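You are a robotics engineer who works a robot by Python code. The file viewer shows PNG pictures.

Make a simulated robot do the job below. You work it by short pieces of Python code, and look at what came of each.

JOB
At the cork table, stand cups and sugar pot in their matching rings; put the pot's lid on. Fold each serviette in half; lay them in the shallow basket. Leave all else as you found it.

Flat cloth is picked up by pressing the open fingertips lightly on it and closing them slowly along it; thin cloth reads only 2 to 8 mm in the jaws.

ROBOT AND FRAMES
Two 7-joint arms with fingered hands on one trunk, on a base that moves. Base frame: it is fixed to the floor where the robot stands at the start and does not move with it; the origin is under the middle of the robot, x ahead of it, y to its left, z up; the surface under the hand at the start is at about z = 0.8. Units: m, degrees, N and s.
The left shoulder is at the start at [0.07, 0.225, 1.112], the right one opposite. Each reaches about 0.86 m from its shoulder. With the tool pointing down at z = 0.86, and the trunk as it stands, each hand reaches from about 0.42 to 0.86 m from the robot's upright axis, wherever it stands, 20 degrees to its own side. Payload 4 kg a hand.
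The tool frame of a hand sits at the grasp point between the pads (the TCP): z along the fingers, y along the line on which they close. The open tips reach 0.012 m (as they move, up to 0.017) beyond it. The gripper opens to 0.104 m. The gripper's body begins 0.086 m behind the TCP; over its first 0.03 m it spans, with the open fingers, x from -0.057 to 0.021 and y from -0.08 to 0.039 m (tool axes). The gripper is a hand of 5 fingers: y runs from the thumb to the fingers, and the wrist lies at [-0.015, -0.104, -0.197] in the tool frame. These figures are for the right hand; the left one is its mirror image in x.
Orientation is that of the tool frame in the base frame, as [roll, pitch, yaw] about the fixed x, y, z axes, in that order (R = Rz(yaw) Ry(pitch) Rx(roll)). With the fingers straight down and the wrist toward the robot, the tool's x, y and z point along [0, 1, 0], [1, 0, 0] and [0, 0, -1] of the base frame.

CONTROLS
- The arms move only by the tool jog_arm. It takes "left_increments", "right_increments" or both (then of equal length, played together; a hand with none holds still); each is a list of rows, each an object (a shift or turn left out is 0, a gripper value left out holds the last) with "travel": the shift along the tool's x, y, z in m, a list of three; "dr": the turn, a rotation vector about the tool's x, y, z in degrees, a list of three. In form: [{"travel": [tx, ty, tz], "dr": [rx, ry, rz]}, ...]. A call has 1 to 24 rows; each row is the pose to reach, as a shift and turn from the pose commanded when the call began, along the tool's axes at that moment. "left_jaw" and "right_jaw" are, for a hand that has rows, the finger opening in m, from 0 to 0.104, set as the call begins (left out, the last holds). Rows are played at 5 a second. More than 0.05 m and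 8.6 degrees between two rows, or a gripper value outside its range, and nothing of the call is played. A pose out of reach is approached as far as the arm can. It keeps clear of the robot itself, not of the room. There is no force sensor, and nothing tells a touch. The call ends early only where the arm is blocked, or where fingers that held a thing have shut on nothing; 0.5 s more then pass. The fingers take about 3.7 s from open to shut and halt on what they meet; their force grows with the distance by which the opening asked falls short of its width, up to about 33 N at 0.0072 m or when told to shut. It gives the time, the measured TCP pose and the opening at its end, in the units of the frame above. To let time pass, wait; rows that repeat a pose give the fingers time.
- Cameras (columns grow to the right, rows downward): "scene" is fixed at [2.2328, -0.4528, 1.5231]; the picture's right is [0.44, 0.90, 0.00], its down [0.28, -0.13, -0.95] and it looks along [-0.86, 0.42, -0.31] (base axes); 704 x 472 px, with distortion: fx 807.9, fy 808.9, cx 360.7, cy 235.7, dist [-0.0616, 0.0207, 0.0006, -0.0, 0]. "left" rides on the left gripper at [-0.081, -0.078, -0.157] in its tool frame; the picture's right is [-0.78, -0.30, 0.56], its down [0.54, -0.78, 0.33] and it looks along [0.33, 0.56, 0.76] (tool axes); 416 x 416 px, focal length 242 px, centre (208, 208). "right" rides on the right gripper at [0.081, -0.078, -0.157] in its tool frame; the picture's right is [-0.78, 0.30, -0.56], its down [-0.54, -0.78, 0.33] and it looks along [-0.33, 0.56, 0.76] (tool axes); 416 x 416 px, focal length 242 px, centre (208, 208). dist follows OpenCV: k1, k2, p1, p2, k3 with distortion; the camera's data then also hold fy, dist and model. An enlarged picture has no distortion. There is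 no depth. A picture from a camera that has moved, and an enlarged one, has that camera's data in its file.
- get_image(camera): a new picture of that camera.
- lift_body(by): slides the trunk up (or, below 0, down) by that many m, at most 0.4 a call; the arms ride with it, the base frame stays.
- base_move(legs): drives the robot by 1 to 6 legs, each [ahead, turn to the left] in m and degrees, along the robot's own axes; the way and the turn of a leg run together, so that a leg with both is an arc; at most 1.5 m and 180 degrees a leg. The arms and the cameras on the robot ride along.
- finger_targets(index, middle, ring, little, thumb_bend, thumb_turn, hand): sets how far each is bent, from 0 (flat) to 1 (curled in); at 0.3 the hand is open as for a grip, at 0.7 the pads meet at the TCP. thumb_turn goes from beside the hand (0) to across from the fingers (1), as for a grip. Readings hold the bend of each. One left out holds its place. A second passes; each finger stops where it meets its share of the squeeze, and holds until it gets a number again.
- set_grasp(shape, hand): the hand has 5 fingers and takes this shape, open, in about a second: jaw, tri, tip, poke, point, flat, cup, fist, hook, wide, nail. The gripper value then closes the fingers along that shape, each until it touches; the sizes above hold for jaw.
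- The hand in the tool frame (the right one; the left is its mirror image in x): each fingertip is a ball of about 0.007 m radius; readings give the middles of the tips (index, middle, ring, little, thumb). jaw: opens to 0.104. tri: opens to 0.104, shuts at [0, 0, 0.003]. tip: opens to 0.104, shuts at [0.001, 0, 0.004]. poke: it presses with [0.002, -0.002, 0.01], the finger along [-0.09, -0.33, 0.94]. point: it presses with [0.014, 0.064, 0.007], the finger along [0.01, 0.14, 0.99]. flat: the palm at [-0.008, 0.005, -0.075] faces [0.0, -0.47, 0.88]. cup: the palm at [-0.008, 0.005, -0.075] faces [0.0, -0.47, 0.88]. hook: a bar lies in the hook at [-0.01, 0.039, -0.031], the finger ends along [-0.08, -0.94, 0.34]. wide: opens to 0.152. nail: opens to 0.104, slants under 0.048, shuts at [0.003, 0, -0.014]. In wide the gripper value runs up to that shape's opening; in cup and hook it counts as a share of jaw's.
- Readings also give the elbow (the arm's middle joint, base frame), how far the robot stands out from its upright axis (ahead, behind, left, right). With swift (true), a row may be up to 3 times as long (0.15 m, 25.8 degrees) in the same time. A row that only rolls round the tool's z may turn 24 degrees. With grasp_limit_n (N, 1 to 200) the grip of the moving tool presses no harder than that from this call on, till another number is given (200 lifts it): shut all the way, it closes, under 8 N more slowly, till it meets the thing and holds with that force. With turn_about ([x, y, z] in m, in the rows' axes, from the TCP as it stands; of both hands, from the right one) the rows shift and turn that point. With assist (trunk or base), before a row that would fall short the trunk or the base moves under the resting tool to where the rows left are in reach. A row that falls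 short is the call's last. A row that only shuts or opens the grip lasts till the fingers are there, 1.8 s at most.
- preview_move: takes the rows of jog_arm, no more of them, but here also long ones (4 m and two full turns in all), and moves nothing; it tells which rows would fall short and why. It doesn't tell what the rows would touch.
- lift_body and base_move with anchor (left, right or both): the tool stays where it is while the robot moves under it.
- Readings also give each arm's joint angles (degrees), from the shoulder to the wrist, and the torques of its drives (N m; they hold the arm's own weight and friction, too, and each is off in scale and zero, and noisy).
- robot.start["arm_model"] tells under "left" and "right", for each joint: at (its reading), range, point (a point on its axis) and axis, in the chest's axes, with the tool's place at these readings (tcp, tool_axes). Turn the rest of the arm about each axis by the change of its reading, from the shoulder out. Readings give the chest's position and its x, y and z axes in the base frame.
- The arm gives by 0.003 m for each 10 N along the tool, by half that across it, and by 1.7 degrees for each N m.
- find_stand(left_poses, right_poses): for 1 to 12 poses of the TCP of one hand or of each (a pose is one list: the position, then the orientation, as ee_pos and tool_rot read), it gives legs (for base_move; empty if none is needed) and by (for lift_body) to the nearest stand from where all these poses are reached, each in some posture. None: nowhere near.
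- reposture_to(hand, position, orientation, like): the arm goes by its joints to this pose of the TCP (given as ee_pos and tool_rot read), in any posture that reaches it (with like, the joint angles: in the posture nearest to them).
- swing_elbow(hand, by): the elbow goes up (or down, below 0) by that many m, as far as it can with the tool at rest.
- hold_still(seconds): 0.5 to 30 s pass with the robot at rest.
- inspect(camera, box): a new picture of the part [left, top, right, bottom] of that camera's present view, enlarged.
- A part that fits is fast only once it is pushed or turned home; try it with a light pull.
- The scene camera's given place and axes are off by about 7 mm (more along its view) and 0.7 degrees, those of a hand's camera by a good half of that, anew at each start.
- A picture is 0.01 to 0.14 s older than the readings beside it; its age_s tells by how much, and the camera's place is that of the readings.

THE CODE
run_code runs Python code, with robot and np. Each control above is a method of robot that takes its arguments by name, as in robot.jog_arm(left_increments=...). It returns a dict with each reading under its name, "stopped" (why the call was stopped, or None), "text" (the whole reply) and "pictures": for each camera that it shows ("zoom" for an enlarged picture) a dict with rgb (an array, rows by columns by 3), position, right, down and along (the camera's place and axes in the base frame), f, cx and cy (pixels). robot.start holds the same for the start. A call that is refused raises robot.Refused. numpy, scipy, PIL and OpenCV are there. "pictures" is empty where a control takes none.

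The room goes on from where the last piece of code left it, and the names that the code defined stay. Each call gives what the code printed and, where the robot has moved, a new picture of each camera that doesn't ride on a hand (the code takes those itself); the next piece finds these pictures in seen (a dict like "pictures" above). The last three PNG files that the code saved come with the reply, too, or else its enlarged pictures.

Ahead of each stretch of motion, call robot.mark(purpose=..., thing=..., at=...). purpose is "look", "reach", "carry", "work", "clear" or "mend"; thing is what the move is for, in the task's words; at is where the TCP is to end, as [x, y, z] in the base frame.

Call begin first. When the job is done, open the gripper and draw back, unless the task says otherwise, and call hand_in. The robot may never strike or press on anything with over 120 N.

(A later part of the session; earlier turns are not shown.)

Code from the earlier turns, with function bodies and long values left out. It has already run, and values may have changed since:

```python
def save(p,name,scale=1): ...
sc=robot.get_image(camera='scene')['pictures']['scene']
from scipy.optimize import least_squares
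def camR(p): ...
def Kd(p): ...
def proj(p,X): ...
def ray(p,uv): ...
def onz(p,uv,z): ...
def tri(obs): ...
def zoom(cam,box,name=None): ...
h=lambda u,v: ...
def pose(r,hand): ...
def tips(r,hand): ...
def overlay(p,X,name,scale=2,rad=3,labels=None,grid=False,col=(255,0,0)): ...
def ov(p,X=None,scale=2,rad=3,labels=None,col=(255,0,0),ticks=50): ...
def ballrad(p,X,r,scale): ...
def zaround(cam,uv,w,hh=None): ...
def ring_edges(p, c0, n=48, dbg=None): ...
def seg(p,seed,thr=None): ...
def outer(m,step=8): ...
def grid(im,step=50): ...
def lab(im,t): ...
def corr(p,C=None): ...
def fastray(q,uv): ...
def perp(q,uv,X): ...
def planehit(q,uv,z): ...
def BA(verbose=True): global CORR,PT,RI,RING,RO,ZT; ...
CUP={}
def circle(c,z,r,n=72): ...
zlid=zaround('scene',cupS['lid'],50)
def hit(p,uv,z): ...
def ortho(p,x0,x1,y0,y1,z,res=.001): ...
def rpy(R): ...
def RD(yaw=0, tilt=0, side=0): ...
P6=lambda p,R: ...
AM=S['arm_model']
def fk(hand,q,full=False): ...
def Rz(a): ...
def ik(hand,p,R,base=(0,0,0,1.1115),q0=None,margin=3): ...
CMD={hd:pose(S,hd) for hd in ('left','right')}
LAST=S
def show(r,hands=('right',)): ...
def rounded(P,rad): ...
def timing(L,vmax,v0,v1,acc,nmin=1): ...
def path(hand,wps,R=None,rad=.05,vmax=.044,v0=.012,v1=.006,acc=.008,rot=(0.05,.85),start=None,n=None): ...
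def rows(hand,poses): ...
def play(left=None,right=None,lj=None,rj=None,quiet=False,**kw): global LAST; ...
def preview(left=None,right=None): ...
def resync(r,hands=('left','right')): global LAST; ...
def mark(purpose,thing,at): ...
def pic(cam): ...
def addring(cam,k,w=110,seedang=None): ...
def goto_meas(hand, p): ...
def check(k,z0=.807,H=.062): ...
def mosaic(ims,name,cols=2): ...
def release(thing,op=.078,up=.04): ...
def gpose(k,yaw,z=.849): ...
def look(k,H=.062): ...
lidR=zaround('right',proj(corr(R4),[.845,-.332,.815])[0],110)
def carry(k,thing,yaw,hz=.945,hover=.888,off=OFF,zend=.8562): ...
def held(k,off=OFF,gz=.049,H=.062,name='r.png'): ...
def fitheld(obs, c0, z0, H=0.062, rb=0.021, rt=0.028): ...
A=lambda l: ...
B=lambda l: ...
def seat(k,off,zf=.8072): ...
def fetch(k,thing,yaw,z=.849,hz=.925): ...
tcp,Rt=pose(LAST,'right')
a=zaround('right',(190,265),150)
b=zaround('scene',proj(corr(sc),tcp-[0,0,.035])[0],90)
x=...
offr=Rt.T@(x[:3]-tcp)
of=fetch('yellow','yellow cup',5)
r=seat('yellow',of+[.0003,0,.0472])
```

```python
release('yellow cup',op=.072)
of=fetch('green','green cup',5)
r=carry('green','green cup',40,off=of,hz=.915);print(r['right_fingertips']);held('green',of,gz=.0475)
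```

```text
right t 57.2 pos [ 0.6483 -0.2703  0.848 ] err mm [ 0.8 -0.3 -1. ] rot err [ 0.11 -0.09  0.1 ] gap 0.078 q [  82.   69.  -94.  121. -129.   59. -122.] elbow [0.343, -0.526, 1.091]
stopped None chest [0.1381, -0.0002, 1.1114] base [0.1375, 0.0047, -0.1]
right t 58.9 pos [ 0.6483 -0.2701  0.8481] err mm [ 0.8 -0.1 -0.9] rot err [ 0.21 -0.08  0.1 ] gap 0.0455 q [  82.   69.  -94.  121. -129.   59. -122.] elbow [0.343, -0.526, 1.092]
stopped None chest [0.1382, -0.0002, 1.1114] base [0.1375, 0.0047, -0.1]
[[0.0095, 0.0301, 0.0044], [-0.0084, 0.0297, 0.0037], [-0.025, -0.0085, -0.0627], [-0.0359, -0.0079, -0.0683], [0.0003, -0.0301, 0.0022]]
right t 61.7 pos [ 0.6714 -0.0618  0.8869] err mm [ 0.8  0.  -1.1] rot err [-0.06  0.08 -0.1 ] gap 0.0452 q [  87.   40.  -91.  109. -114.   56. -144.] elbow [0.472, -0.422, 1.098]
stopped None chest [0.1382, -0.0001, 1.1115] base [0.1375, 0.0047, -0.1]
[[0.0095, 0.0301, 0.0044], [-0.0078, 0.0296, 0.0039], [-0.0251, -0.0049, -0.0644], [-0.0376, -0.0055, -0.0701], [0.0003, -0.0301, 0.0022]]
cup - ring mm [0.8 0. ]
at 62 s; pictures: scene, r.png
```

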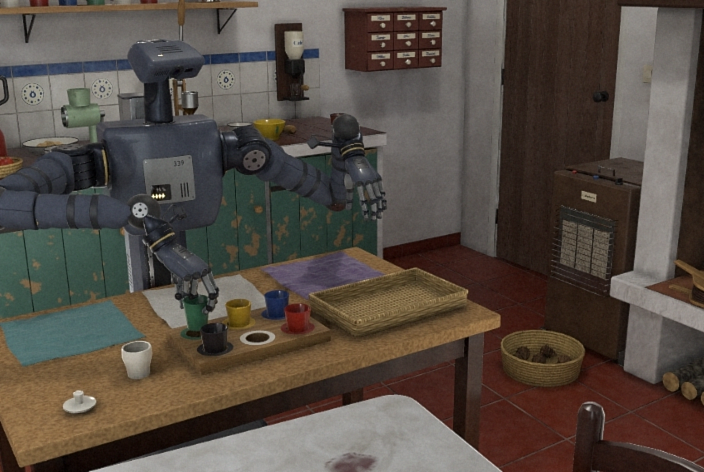

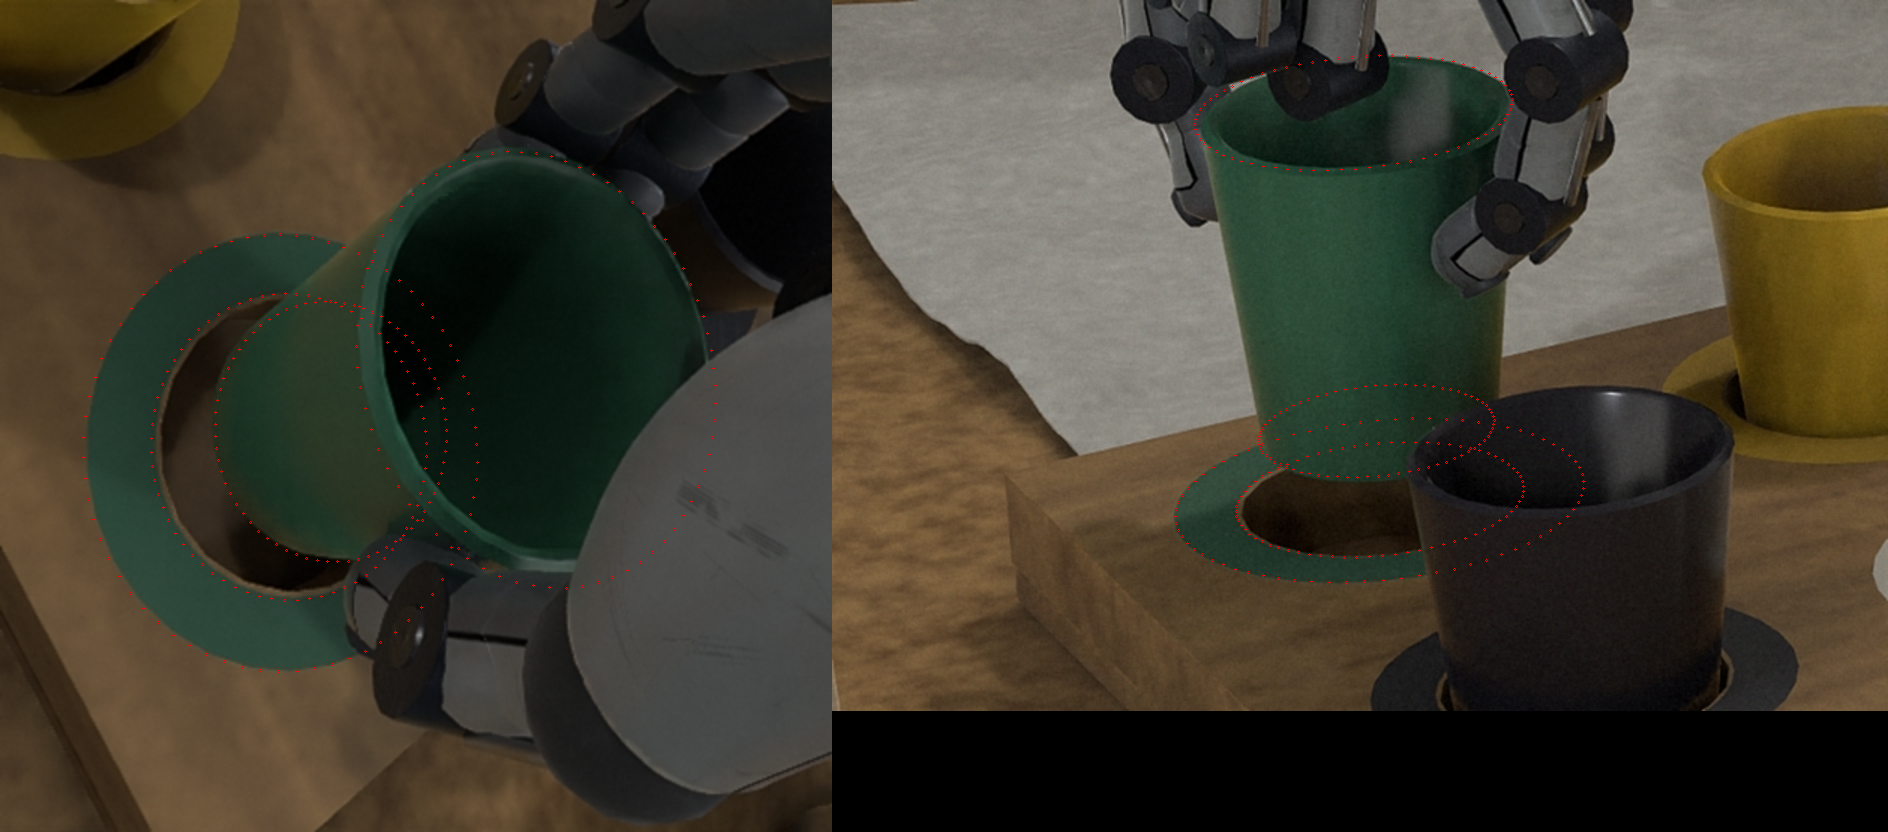

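```python
r=seat('green',of+[0,0.0003,.0478])
zp=zaround('scene',proj(corr(sc),np.r_[CUP['white'][:2],.83])[0],70)
x=CUP['white'];ov(corr(zp),np.r_[circle(x,.8585,.0282),circle(x,.842,.0295),circle(x,.8185,.022),circle(x,.8003,.021)],1.5,1).save('pot.png')
```

```text
right t 63.2 pos [ 0.6699 -0.0623  0.8562] err mm [ 0.3 -0.3  0.1] rot err [-0.06  0.08 -0.1 ] gap 0.0452 q [  84.   40.  -93.  109. -118.   54. -143.] elbow [0.471, -0.422, 1.082]
stopped None chest [0.1381, -0.0, 1.1115] base [0.1375, 0.0047, -0.1]
at 63 s; pictures: scene, seat.png, pot.png
```

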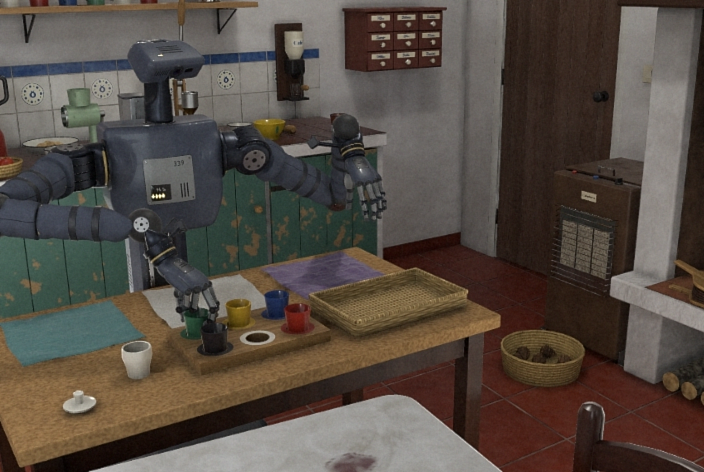

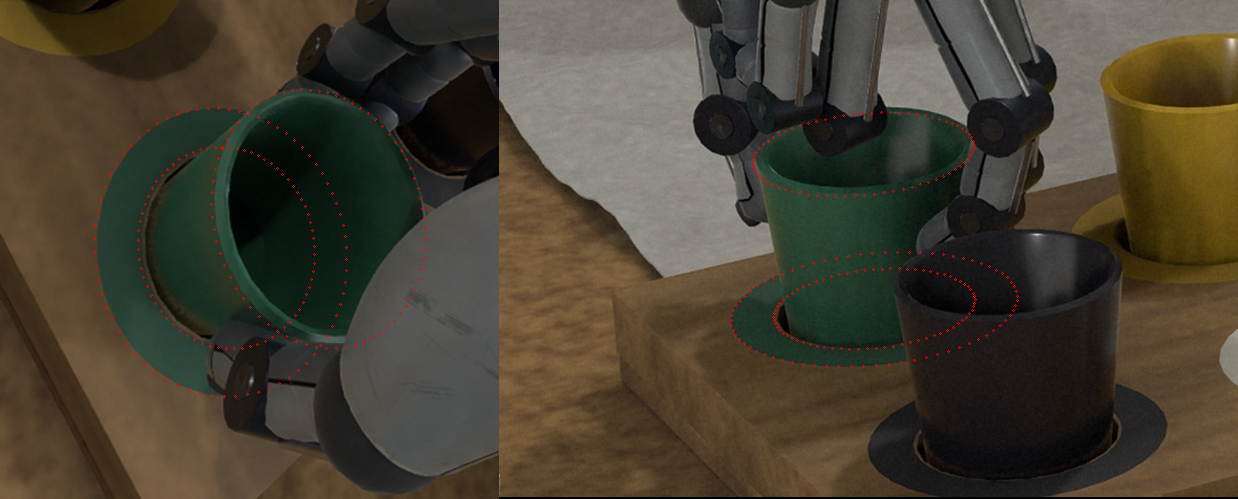

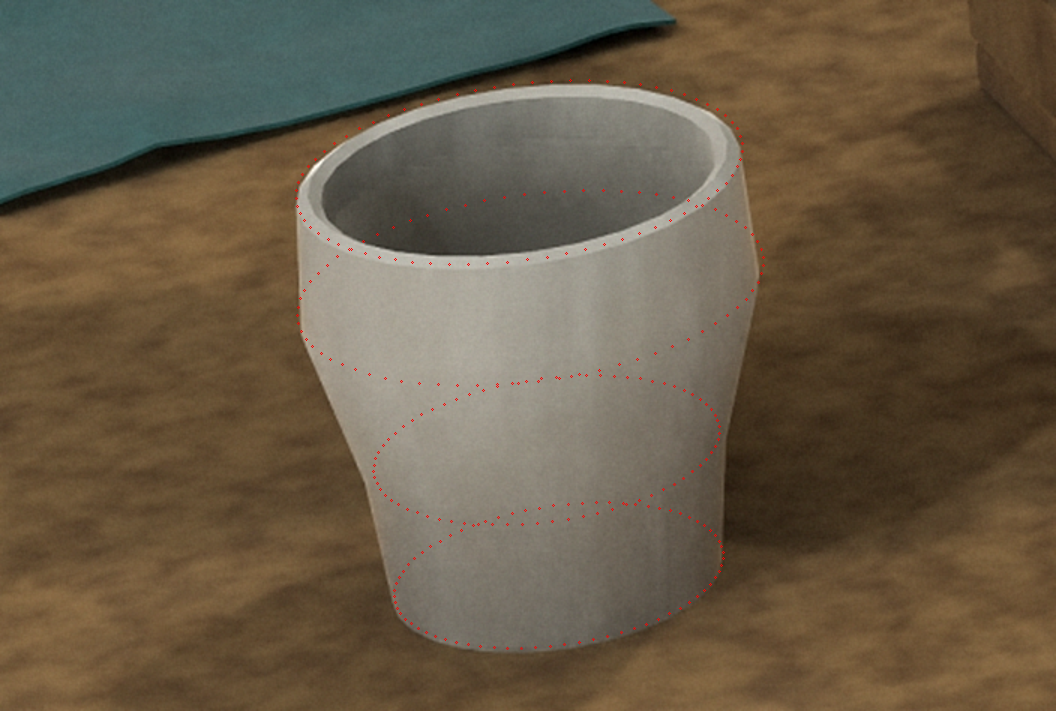

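```python
release('green cup',op=.072)
R5=pic('right')
of=fetch('white','sugar pot',10,z=.8495,hz=.915)
r=carry('white','sugar pot',32,off=of);print(r['right_fingertips']);held('white',of,gz=.048,H=.058)
```

```text
right t 67.6 pos [ 0.7594 -0.2066  0.8482] err mm [ 0.7 -0.3 -1.3] rot err [ 0.12 -0.08 -0.2 ] gap 0.0813 q [  84.   48.  -93.   96. -122.   56. -131.] elbow [0.441, -0.458, 1.085]
stopped None chest [0.1382, -0.0001, 1.1111] base [0.1375, 0.0047, -0.1]
right t 69.3 pos [ 0.7594 -0.2067  0.8484] err mm [ 0.7 -0.4 -1.1] rot err [ 0.12 -0.08 -0.2 ] gap 0.0485 q [  84.   48.  -93.   96. -122.   56. -131.] elbow [0.441, -0.458, 1.085]
stopped None chest [0.1382, -0.0001, 1.111] base [0.1375, 0.0047, -0.1]
[[0.0088, 0.0314, 0.0041], [-0.0072, 0.0295, 0.0041], [-0.0248, -0.0066, -0.0619], [-0.0355, -0.0066, -0.0686], [0.0, -0.035, 0.0022]]
right t 72.6 pos [0.7564 0.0443 0.8877] err mm [ 0.6  0.2 -0.3] rot err [ 0.03  0.14 -0.1 ] gap 0.0483 q [  89.   16.  -92.   82. -114.   57. -139.] elbow [0.53, -0.298, 1.101]
stopped None chest [0.1382, -0.0, 1.1086] base [0.1375, 0.0047, -0.1]
[[0.0092, 0.029, 0.0046], [-0.0084, 0.0286, 0.0047], [-0.0246, -0.004, -0.0647], [-0.0377, -0.0064, -0.071], [0.0005, -0.0354, 0.0021]]
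cup - ring mm [0.6 0.2]
at 73 s; pictures: scene, r.png
```

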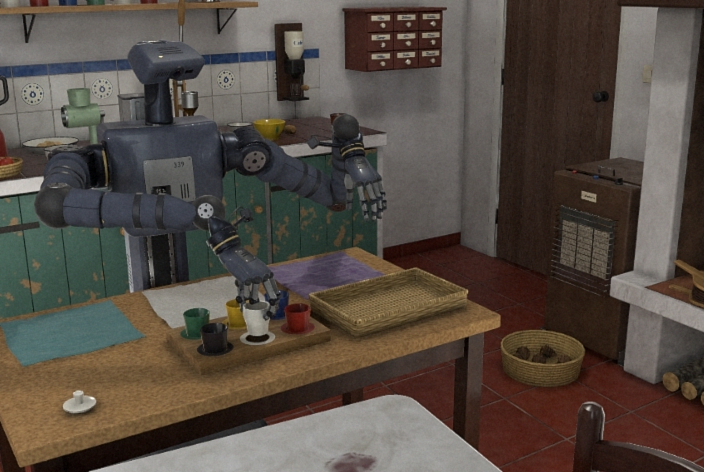

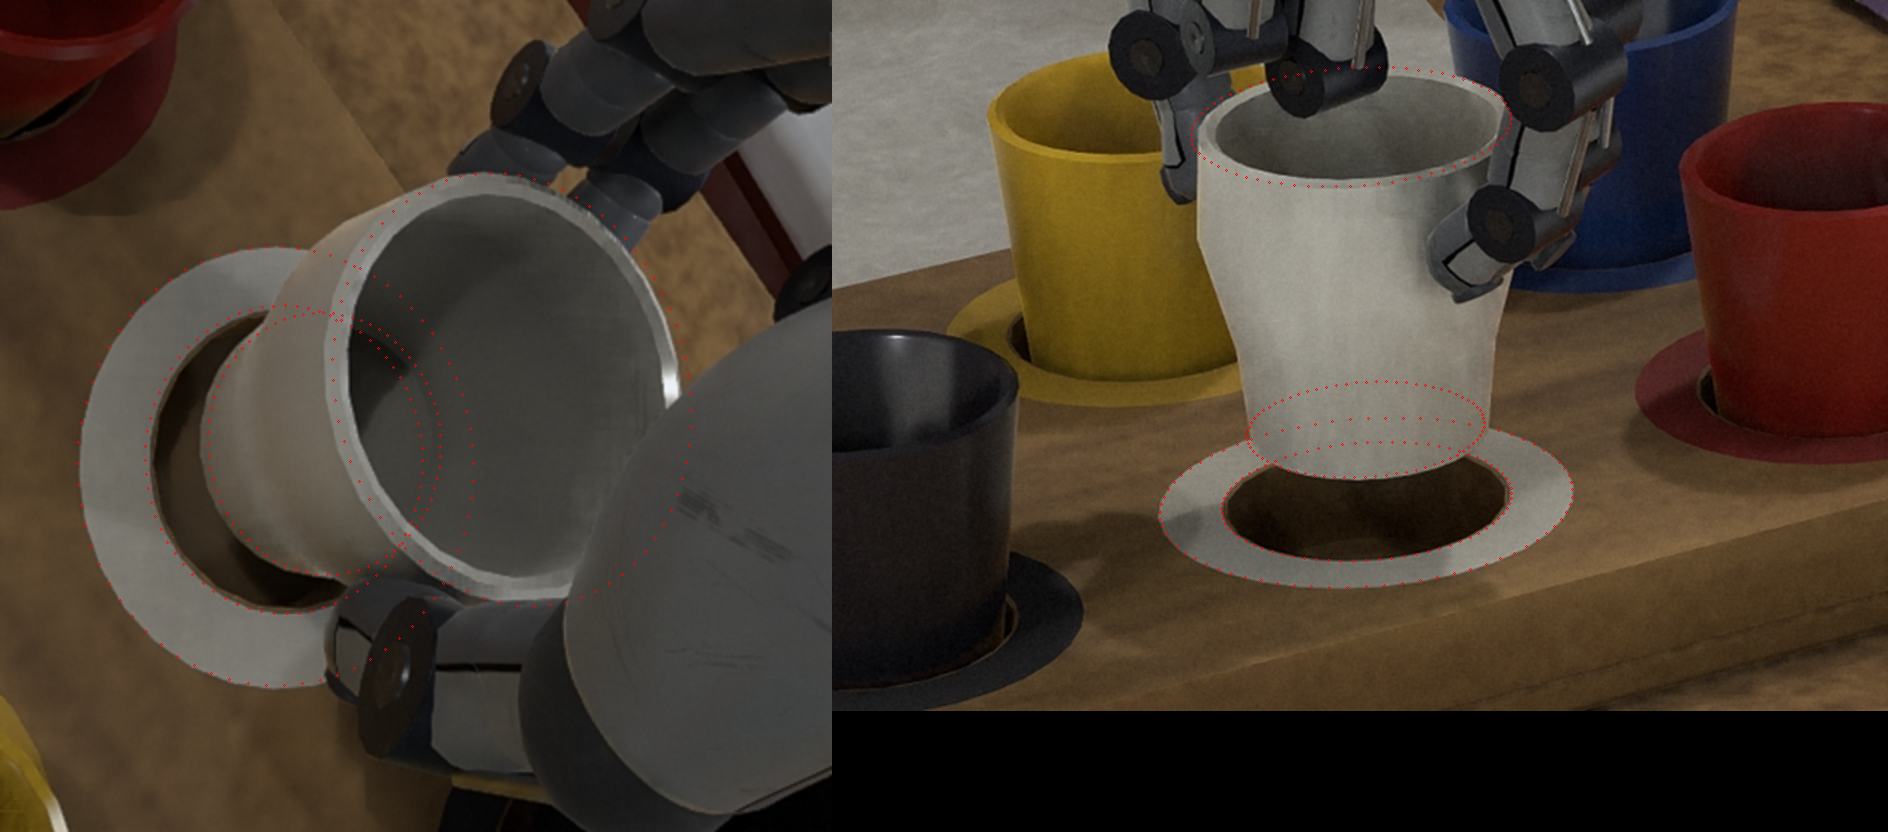

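```python
r=seat('white',of+[0.0003,0,.0483])
def fitcirc(obs,x0):
    def res(x): return np.concatenate([np.linalg.norm(planehit(corr(p),uv,x[2])[:,:2]-x[:2],axis=1)-x[3] for p,uv in obs])
    s=least_squares(res,x0);print(s.x,abs(s.fun).max());return s.x
LD=fitcirc([(lidR,A([(190,375),(340,256),(610,478),(450,611)])),(zlid,np.array([(191,455),(888,335),(680,234),(450,562)])/1.5)],[.845,-.333,.81,.029])
LK=fitcirc([(lidR,A([(380,335),(518,358),(470,402)])),(zlid,np.array([(407,195),(624,160),(470,228)])/1.5)],[.845,-.333,.83,.009])
LB=fitcirc([(lidR,A([(362,410),(420,466),(460,458)])),(zlid,np.array([(449,397),(628,362),(510,418)])/1.5)],[.845,-.333,.81,.008])
X=np.r_[circle(LD,LD[2],LD[3]),circle(LD,.8003,.022),circle(LD,LD[2]-.003,LD[3]),circle(LD,LK[2],LK[3],24)]
mosaic([ov(corr(lidR),X,1.7,1),ov(corr(zlid),X,1.5,1)],'lid.png')
```

```text
right t 73.9 pos [0.7561 0.0434 0.856 ] err mm [ 0.7 -0.2  0.2] rot err [-0.  0. -0.] gap 0.0483 q [  86.   16.  -94.   81. -117.   55. -138.] elbow [0.529, -0.297, 1.084]
stopped None chest [0.1382, -0.0, 1.1087] base [0.1375, 0.0047, -0.1]
[ 0.8468 -0.3318  0.8093  0.0291] 0.0005097981754797198
[ 0.8467 -0.3318  0.8303  0.009 ] 0.00042456576958176465
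[ 0.8471 -0.3319  0.8113  0.0075] 0.00039066774333490744
at 74 s; pictures: scene, seat.png, lid.png
```

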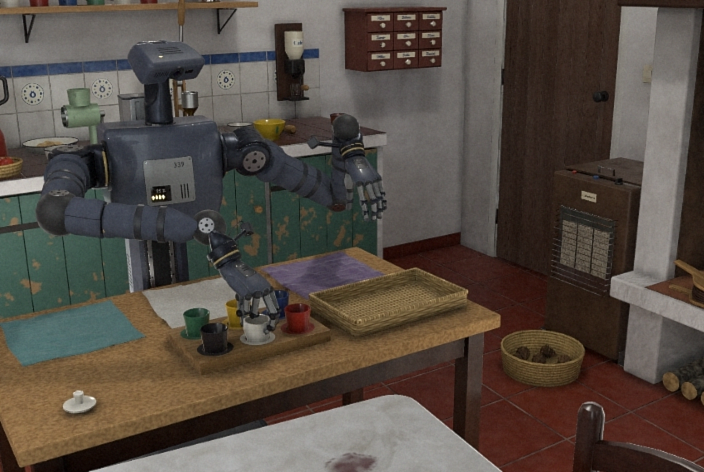

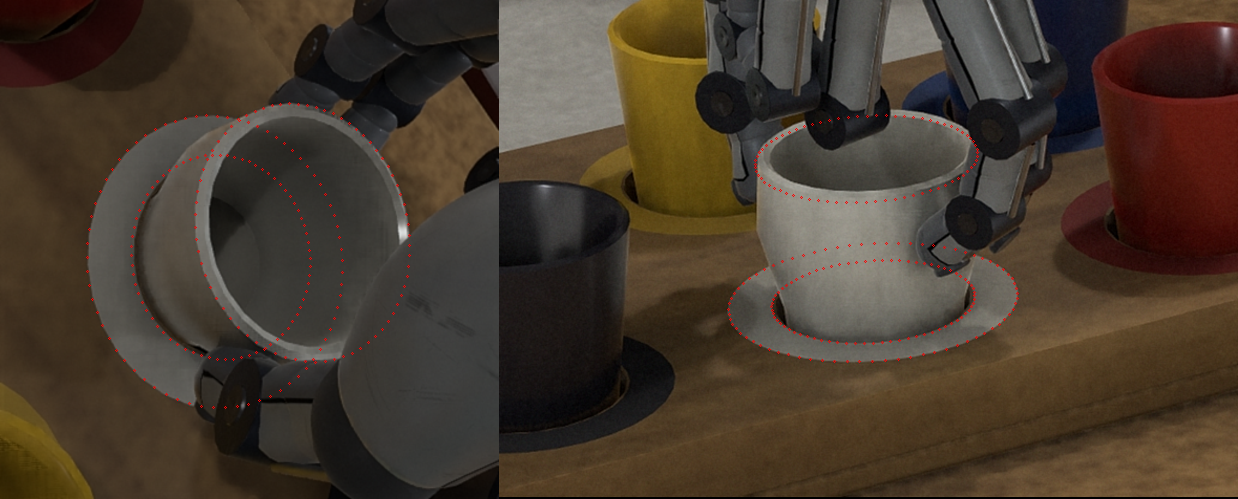

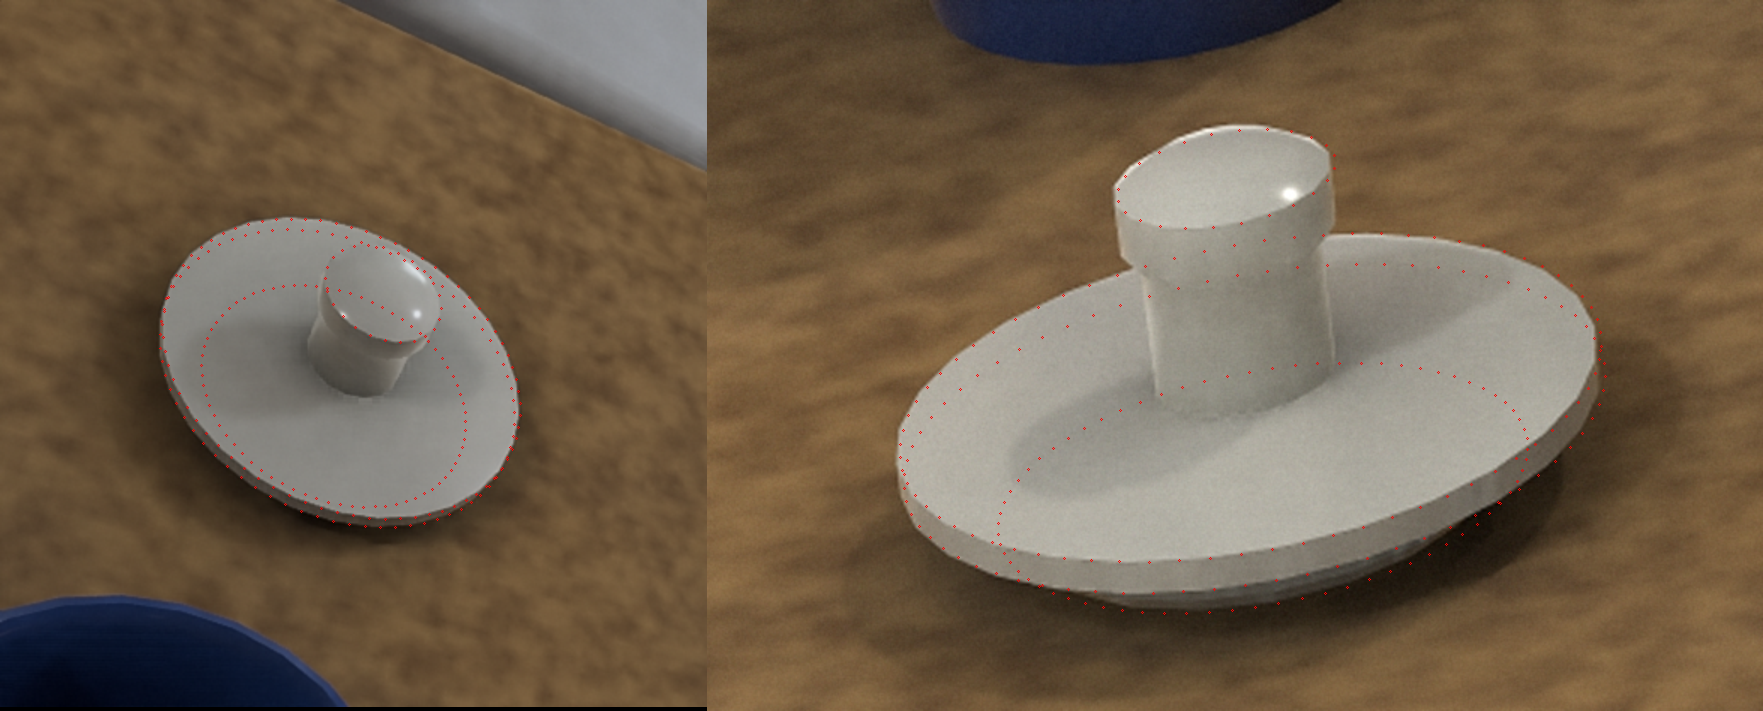

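```python
release('sugar pot',op=.074)
R=RD(5);g=np.array([.8468,-.3318,.8262])-R@[0.0002,0,0]-[.0005,-.0003,0];mark('reach',"pot's lid",g)
p0=CMD['right'][0]
r=play(right=path('right',[np.r_[p0[:2],.92],np.r_[g[:2],.925],g],R,rad=[.03,.05],v0=.015,v1=.003,acc=.006,rot=(.05,.75)),rj=.042)
print(r['right_fingertips'])
def lidview(c,z0,name='lid.png',extra=None):
    a=zaround('right',(195,260),130);b=zaround('scene',proj(corr(sc),np.r_[c[:2],z0+.02])[0],70)
    X=np.r_[circle(c,z0+.009,.029),circle(c,z0,.021),circle(c,z0+.03,.009,24)]
    if extra is not None: X=np.r_[X,extra]
    mosaic([ov(corr(a),X,1.7,1),ov(corr(b),X,1.5,1)],name);return a,b
lidview(LD,.8003)
zp=zaround('scene',proj(corr(sc),np.r_[RING['white'],.84])[0],70)
ov(corr(zp),np.r_[circle(RING['white'],.8652,.0282),circle(RING['white'],ZT,RI)],1.5,1).save('pot.png')
```

```text
right t 79.5 pos [ 0.8459 -0.3319  0.8252] err mm [-0.4 -0.2 -1. ] rot err [0.18 0.22 0.2 ] gap 0.0423 q [  81.   45.  -91.   66. -106.   46. -158.] elbow [0.45, -0.446, 1.072]
stopped None chest [0.1382, -0.0001, 1.1108] base [0.1375, 0.0047, -0.1]
[[0.0076, 0.0283, 0.0041], [-0.0072, 0.0279, 0.0043], [-0.0253, -0.007, -0.0553], [-0.0361, -0.0079, -0.062], [-0.0002, -0.0291, 0.0031]]
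at 80 s; pictures: scene, lid.png, pot.png
```

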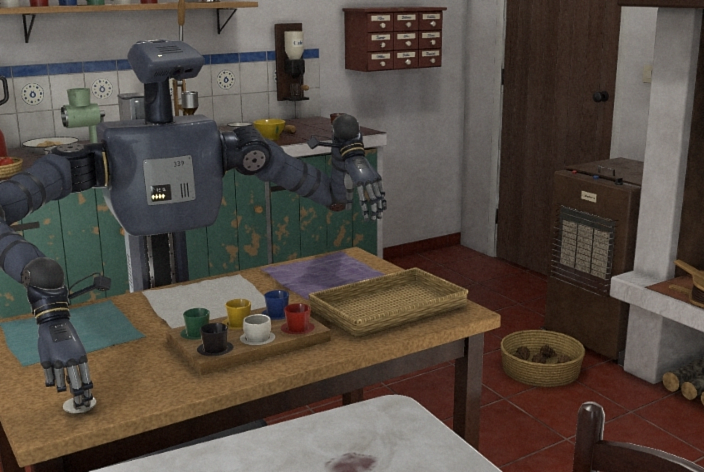

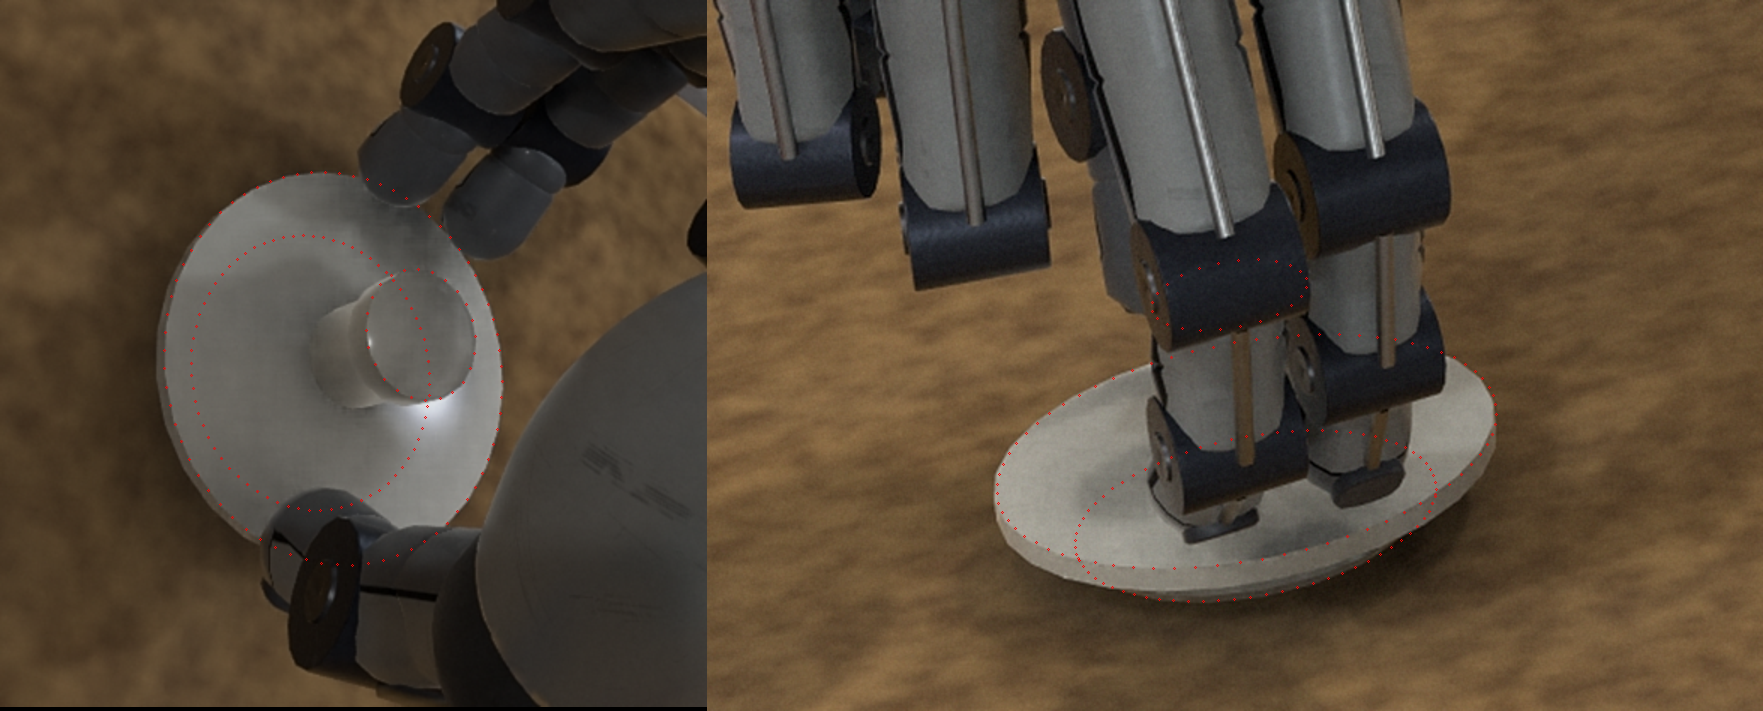

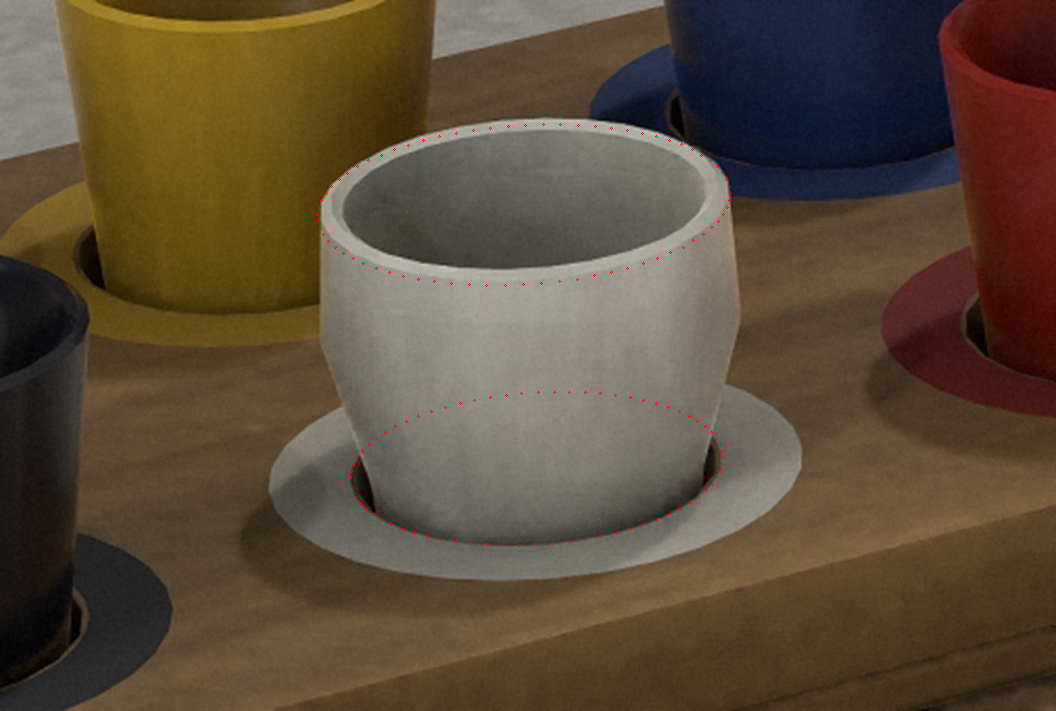

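```python
r=play(right=[CMD['right']]*2,rj=0.0,grasp_limit_n=9);print(r['right_fingertips'])
if r['right_finger_gap']>.004:
    ft=np.array(r['right_fingertips']);ofl=np.array([0,ft[4,1]+.0135,0]);print(ofl)
    R=RD(25);t=np.r_[RING['white']+[-.0005,0],.885]-R@ofl;p0=CMD['right'][0]
    mark('carry',"pot's lid",t)
    r=play(right=path('right',[np.r_[p0[:2],.93],np.r_[t[:2],.94],np.r_[t[:2],.902]],R,rad=[.05,.03],v0=.006,v1=.004,acc=.007,vmax=.04));print(r['right_fingertips'])
    tcp,Rt=pose(r,'right');cc=tcp+Rt@ofl
    a,b=lidview(cc,tcp[2]-.025,extra=circle(RING['white'],.866,.0282))
```

```text
right t 82.0 pos [ 0.8459 -0.332   0.8258] err mm [-0.4 -0.3 -0.4] rot err [0.19 0.12 0.2 ] gap 0.008 q [  81.   45.  -91.   66. -106.   46. -158.] elbow [0.45, -0.446, 1.072]
stopped None chest [0.1381, -0.0001, 1.1108] base [0.1375, 0.0047, -0.1]
[[0.0077, 0.0111, 0.0046], [-0.0098, 0.0079, 0.0036], [-0.0253, -0.0067, -0.061], [-0.0353, -0.0081, -0.0666], [0.0009, -0.0116, 0.0026]]
[0.     0.0019 0.    ]
right t 85.8 pos [0.7529 0.0423 0.9016] err mm [ 0.6 -0.1 -0.4] rot err [ 0.17 -0.14 -0.2 ] gap 0.0077 q [  90.   16.  -93.   84. -118.   62. -129.] elbow [0.53, -0.296, 1.112]
stopped None chest [0.1382, 0.0001, 1.1119] base [0.1375, 0.0047, -0.1]
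[[0.0089, 0.0111, 0.0029], [-0.0082, 0.008, 0.0043], [-0.0252, -0.0054, -0.0655], [-0.0366, -0.0053, -0.0695], [-0.0003, -0.0116, 0.0024]]
at 86 s; pictures: scene, lid.png
```

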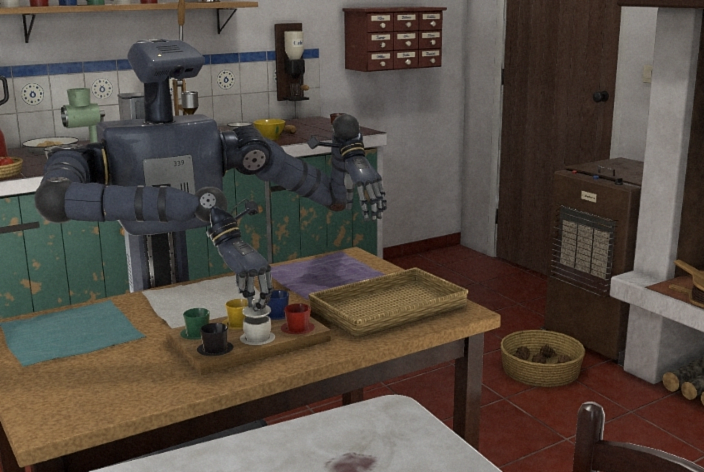

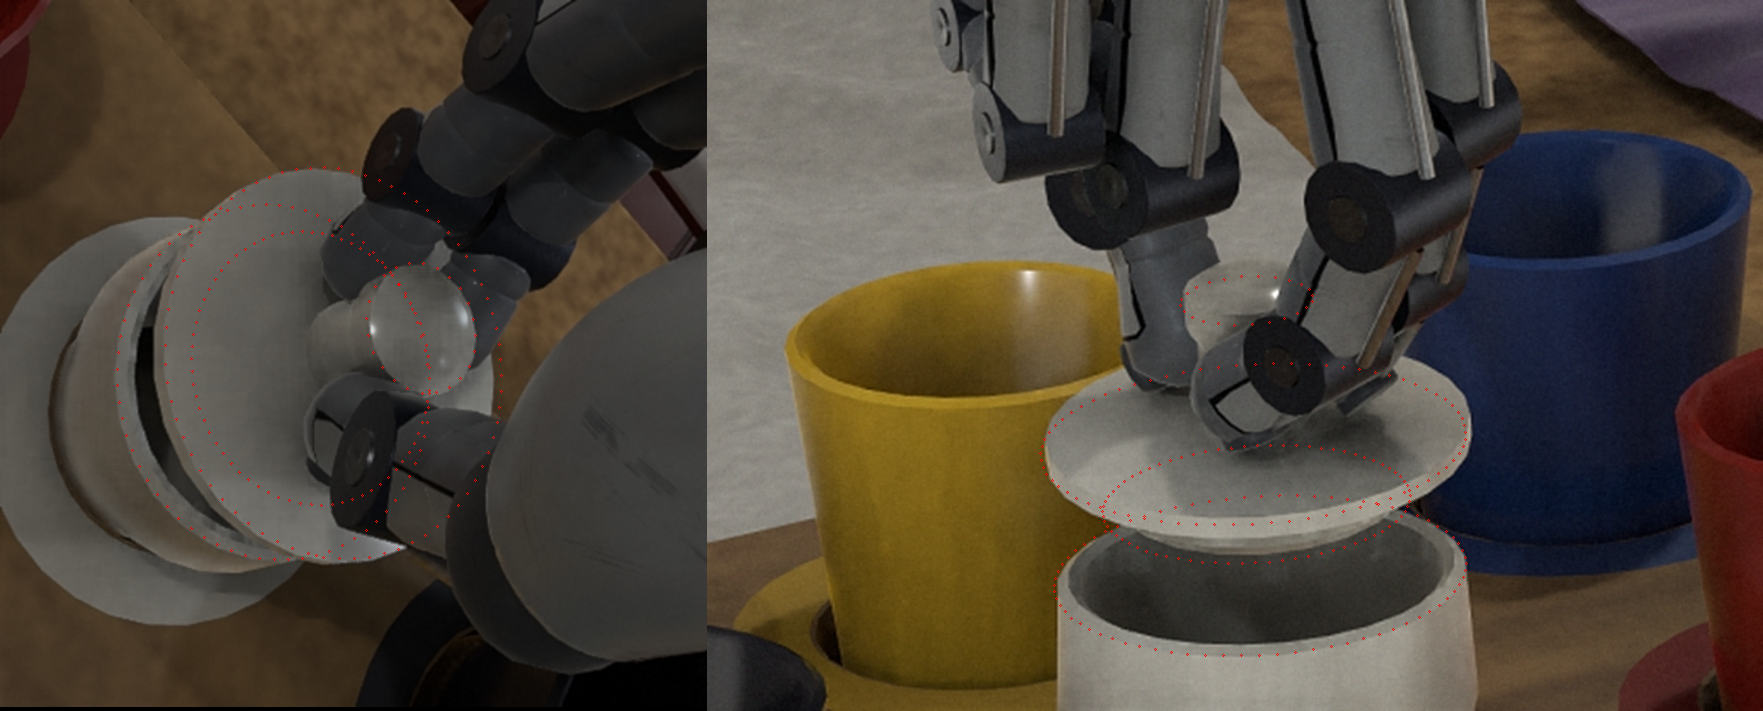

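```python
A7=lambda l:np.array(l)/1.7;B7=lambda l:(np.array(l)-[707,0])/1.5
xl=fitcirc([(a,A7([(165,360),(315,169),(210,485),(493,385)])),(b,B7([(1045,440),(1471,420),(1240,516)]))],[.754,.043,.886,.029])
xp=fitcirc([(a,A7([(114,370),(150,265),(165,500),(250,563)])),(b,B7([(1058,590),(1465,560),(1240,654)]))],[.754,.043,.866,.028])
d=np.r_[xp[:2]-xl[:2],xp[2]+.003-xl[2]];print(d)
```

```text
[0.7538 0.044  0.8862 0.0286] 0.000665781157653967
[0.7541 0.0434 0.8661 0.0281] 0.0007680269030040585
[ 0.0003 -0.0007 -0.0172]
at 86 s; pictures: none, as the robot has not moved
```

```python
p0=CMD['right'][0];t=p0+[-.0003,-.0005,-.0187]
r=play(right=path('right',[t],v0=.004,v1=.002,acc=.002,vmax=.006));print(r['right_fingertips'],r['right_joint torques'])
a,b=lidview(xp,.860,extra=circle(xp,.866,.0282))
```

```text
right t 87.0 pos [0.7525 0.0425 0.8837] err mm [0.5 0.6 0.4] rot err [ 0.31 -0.19 -0.3 ] gap 0.0077 q [  89.   16.  -94.   84. -120.   60. -128.] elbow [0.53, -0.296, 1.103]
stopped None chest [0.138, -0.0, 1.112] base [0.1375, 0.0047, -0.1]
[[0.0089, 0.0111, 0.0029], [-0.0095, 0.0079, 0.0039], [-0.0252, -0.0054, -0.0655], [-0.0366, -0.0053, -0.0695], [-0.0003, -0.0116, 0.0024]] [16.74, -0.46, 7.1, 0.29, -0.48, -0.47, 0.09]
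at 87 s; pictures: scene, lid.png
```

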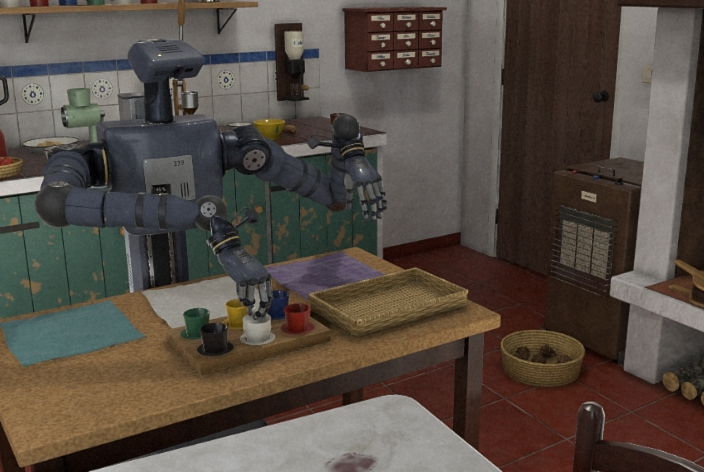

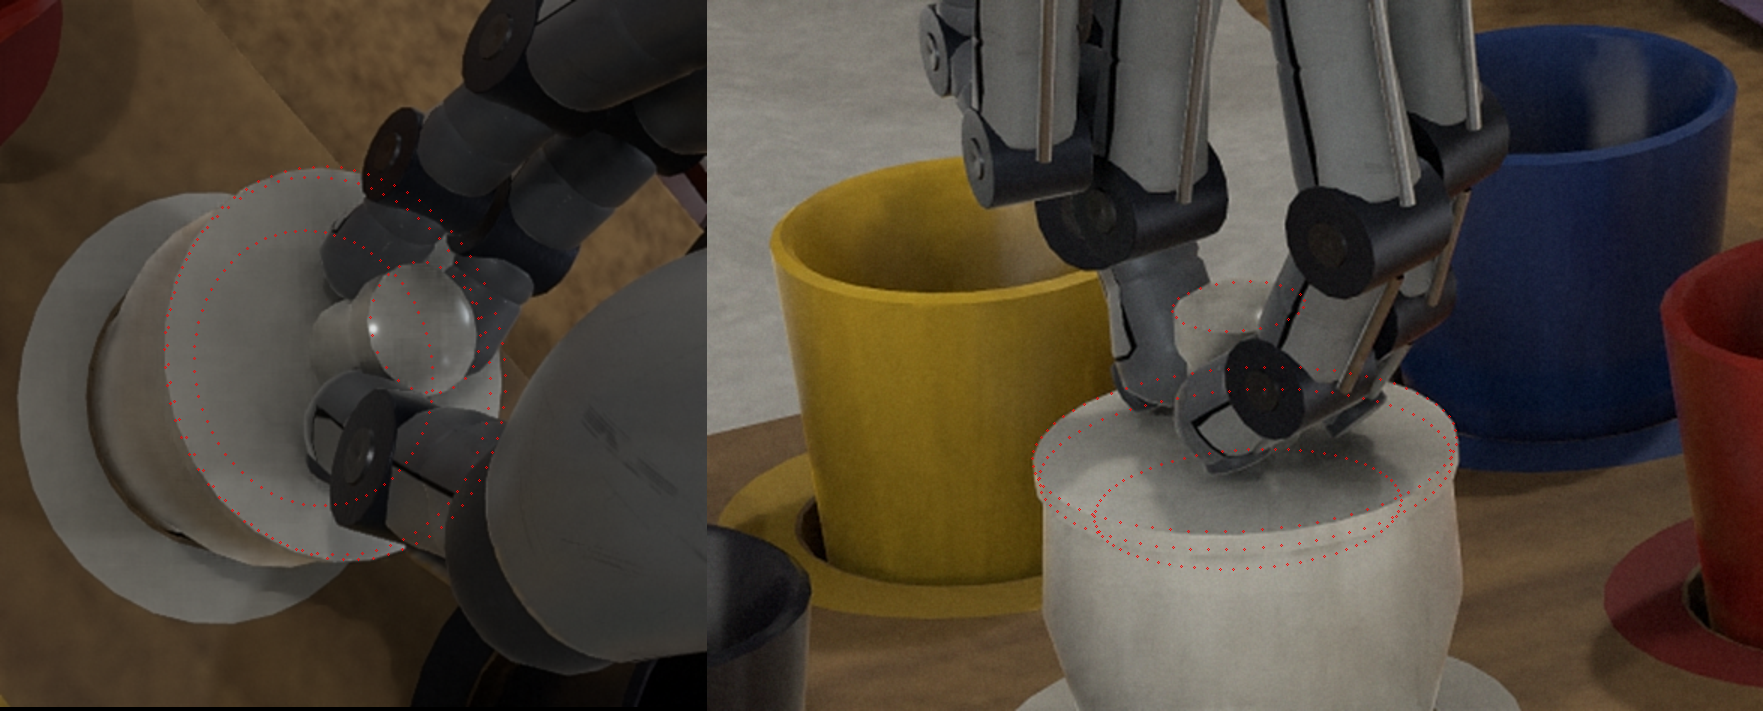

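```python
def ikall(hand,p,R,base,n=25,seed=0):
    rng=np.random.default_rng(seed);rg=np.array(AM[hand]['range']);out=[]
    for i in range(n):
        q,e,el=ik(hand,p,R,base,rng.uniform(rg[:,0]*.8,rg[:,1]*.8))
        if e<1 and not any(abs(q-o[0]).max()<15 for o in out): out.append((q,el))
    return out
for q,el in ikall('left',[.43,.12,.81],RD(-5),(0,0,0,1.11)): print('L',q.round(),el.round(2))
for q,el in ikall('right',[.44,-.07,.81],RD(12),(0,0,0,1.11)): print('R',q.round(),el.round(2))
print(LAST['left_joint angles'],LAST['right_joint angles'])
```

```text
L [ 68.  47. -90. 134.  31. -84.  84.] [0.29 0.45 1.02]
L [  11.   12.  -25.  134.    2. -104.   24.] [0.15 0.29 0.8 ]
L [  80.   46. -103.  134. -147.   80.  -88.] [0.31 0.45 1.06]
L [  95.   42. -119.  134. -145.   73.  -78.] [0.33 0.43 1.12]
L [ 36.  39. -55. 134.  22. -96.  61.] [0.23 0.42 0.9 ]
L [  99.   40. -123.  134.   36.  -71.  105.] [0.33 0.42 1.14]
R [ 70.  39. -91. 129.  33. -82.  81.] [ 0.32 -0.42  1.02]
R [  12.    3.  -27.  129.   -2. -103.   16.] [ 0.16 -0.23  0.79]
R [  83.   37. -104.  129. -144.   76.  -90.] [ 0.34 -0.41  1.07]
R [ 46.  35. -65. 129.  25. -93.  63.] [ 0.28 -0.4   0.92]
R [  25.   20.  -42.  129.   12. -101.   39.] [ 0.21 -0.33  0.83]
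R [ 104.   29. -127.  129.   38.  -64.  107.] [ 0.36 -0.37  1.17]
[-20.1, 55.2, 61.1, 137.3, 76.9, -102.6, 15.5] [88.6, 15.6, -93.6, 83.9, -119.5, 60.2, -127.7]
at 87 s; pictures: none, as the robot has not moved
```

```python
def frame(c,ang):
    u=Rz(ang)@[1,0,0];v=Rz(ang)@[0,1,0];return np.r_[c,0],u,v
CL_={'purple':([.408,.355],5.5),'white':([.440,.030],3),'teal':([.4785,-.30],6)}
BC,BA_=np.array([.687,.3915]),7.6
HW=.10;YI=8
def pair(c,ang,du,z,hw=HW,tilt=0):
    o,u,v=frame(c,ang)
    return {'left':(o+u*du+v*hw+[0,0,z],RD(ang-YI,tilt)),'right':(o+u*du-v*hw+[0,0,z],RD(ang+YI,tilt))}
qL0=[60,45,-80,110,30,-80,80];qR0=[85,30,-95,100,-125,60,-120]
def ev(P,base):
    s=''
    for hd,q0 in (('left',qL0),('right',qR0)):
        q,e,el=ik(hd,*P[hd],base,q0);s+=' | %s e%.0f elz %.2f'%(q.round().astype(int),e,el[2])
    return s
for bx,bz in ((.10,1.11),(.10,1.2),(.1375,1.11),(.1375,1.22)):
    print('base',bx,bz)
    for name,P,hds in (('purple',pair(*CL_['purple'],0,.812),(22,)),('purple hi',pair(*CL_['purple'],0,.97),(22,)),('basket',pair(BC,BA_,.045,.83),(22,)),('white',pair(*CL_['white'],0,.812),(3,22)),('white hi',pair(*CL_['white'],0,.97),(3,)),('teal',pair(*CL_['teal'],0,.812),(-20,)),('teal hi',pair(*CL_['teal'],0,.97),(-20,))):
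        for hdg in hds: print('  %-9s'%name,hdg,ev(P,(bx,0,hdg,bz)))
```

```text
base 0.1 1.11
  purple    22  | [ 35  82 -51 124  62 -45  23] e0 elz 1.07 | [  90   -9 -108  106 -125   95  -53] e0 elz 1.10
  purple hi 22  | [ 68  85 -55 126  85 -66  18] e0 elz 1.10 | [ 122   -7 -102  108  -95   85  -57] e0 elz 1.28
  basket    22  | [ 71  25 -60  45  68 -56  -9] e0 elz 1.02 | [  87   -2 -103   49 -119   62 -110] e0 elz 1.09
  white     3  | [  32   35  -58  141   19 -107   62] e31 elz 0.88 | [ 107   20 -132  141 -140   74  -54] e22 elz 1.19
  white     22  | [ 73  26 -98 135  31 -85  84] e0 elz 1.02 | [ 114   22 -144  141 -127   71  -43] e75 elz 1.22
  white hi  3  | [  83   36  -63  141   73 -112   86] e36 elz 1.08 | [ 151   22 -128  141  -92   51  -77] e29 elz 1.38
  teal      -20  | [  89    0 -108  110   55  -98  131] e0 elz 1.10 | [  80   68  -97  115 -113   42 -159] e0 elz 1.08
  teal hi   -20  | [ 121    0 -104  112   85  -89  127] e0 elz 1.28 | [  90   69  -79  117  -94   64 -165] e0 elz 1.11
base 0.1 1.2
  purple    22  | [ 33  76 -64 116  48 -35  28] e0 elz 1.13 | [  78   -9 -115   99 -137   91  -53] e0 elz 1.12
  purple hi 22  | [ 17  79 -18 127  71 -60  17] e0 elz 1.14 | [ 102   -8 -104  109 -114   93  -53] e0 elz 1.26
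  basket    22  | [ 67  20 -64  32  74 -45 -17] e0 elz 1.08 | [  77   -7 -104   38 -125   54 -110] e0 elz 1.12
  white     3  | [ 27  46 -75 138   2 -87  73] e0 elz 0.98 | [  94   15 -144  136 -161   78  -42] e1 elz 1.21
  white     22  | [ 40  28 -83 126  11 -83  63] e0 elz 0.97 | [  85   32 -144  141 -161   91  -39] e27 elz 1.16
  white hi  3  | [  60   35  -66  141   47 -112   78] e43 elz 1.07 | [ 141    5 -141  141 -120   44  -48] e35 elz 1.45
  teal      -20  | [  68    2 -105  102   34 -101  123] e0 elz 1.07 | [  73   63 -104  107 -126   30 -152] e0 elz 1.15
  teal hi   -20  | [ 104   -1 -107  112   69  -93  132] e0 elz 1.28 | [  84   70  -90  118 -105   51 -162] e0 elz 1.19
base 0.1375 1.11
  purple    22  | [ 20  91 -42 129  61 -37  25] e0 elz 1.11 | [  90  -13 -108  107 -123   98  -48] e0 elz 1.10
  purple hi 22  | [ 41  96 -31 131  91 -59  15] e0 elz 1.14 | [ 125  -12 -100  109  -92   86  -52] e0 elz 1.29
  basket    22  | [ 69  34 -63  60  68 -56  -1] e0 elz 1.02 | [  88    0 -104   60 -122   65 -101] e0 elz 1.10
  white     3  | [  44   34  -73  141   25 -112   76] e54 elz 0.91 | [ 109    9 -132  141 -133   75  -45] e42 elz 1.21
  white     22  | [ 63  28 -93 141  26 -94  81] e2 elz 0.97 | [ 117   -8 -144  141 -115   70  -19] e89 elz 1.24
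  white hi  3  | [  90   33  -68  141   82 -112   94] e58 elz 1.12 | [ 155   17 -125  141  -82   51  -78] e47 elz 1.40
  teal      -20  | [  88   -5 -107  112   56 -102  137] e0 elz 1.09 | [  74   75  -92  121 -115   42 -159] e0 elz 1.08
  teal hi   -20  | [ 122   -3 -101  114   87  -91  132] e0 elz 1.28 | [  86   76  -74  123  -94   65 -164] e0 elz 1.11
base 0.1375 1.22
  purple    22  | [ 23  80 -61 118  41 -29  32] e0 elz 1.16 | [  73  -13 -117   97 -139   94  -49] e0 elz 1.12
  purple hi 22  | [ 33  94 -46 131  71 -42  21] e0 elz 1.24 | [  98  -13 -104  109 -116   97  -48] e0 elz 1.26
  basket    22  | [ 62  29 -67  48  71 -43  -8] e0 elz 1.09 | [  75   -4 -104   48 -131   57 -101] e0 elz 1.13
  white     3  | [ 13  45 -70 139  -8 -85  69] e0 elz 0.98 | [  88   11 -144  137 -161   86  -39] e8 elz 1.19
  white     22  | [ 25  30 -77 129   1 -83  56] e0 elz 0.96 | [  77   23 -144  141 -161  102  -31] e27 elz 1.13
  white hi  3  | [  66   33  -78  141   49 -112   88] e65 elz 1.10 | [ 151  -20 -143  141 -124   28  -24] e53 elz 1.48
  teal      -20  | [  60    0 -105  102   28 -105  124] e0 elz 1.05 | [  64   68  -99  111 -133   29 -150] e0 elz 1.15
  teal hi   -20  | [ 100   -6 -107  114   67  -97  139] e0 elz 1.27 | [  77   76  -86  124 -108   49 -162] e0 elz 1.20
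at 87 s; pictures: none, as the robot has not moved
```

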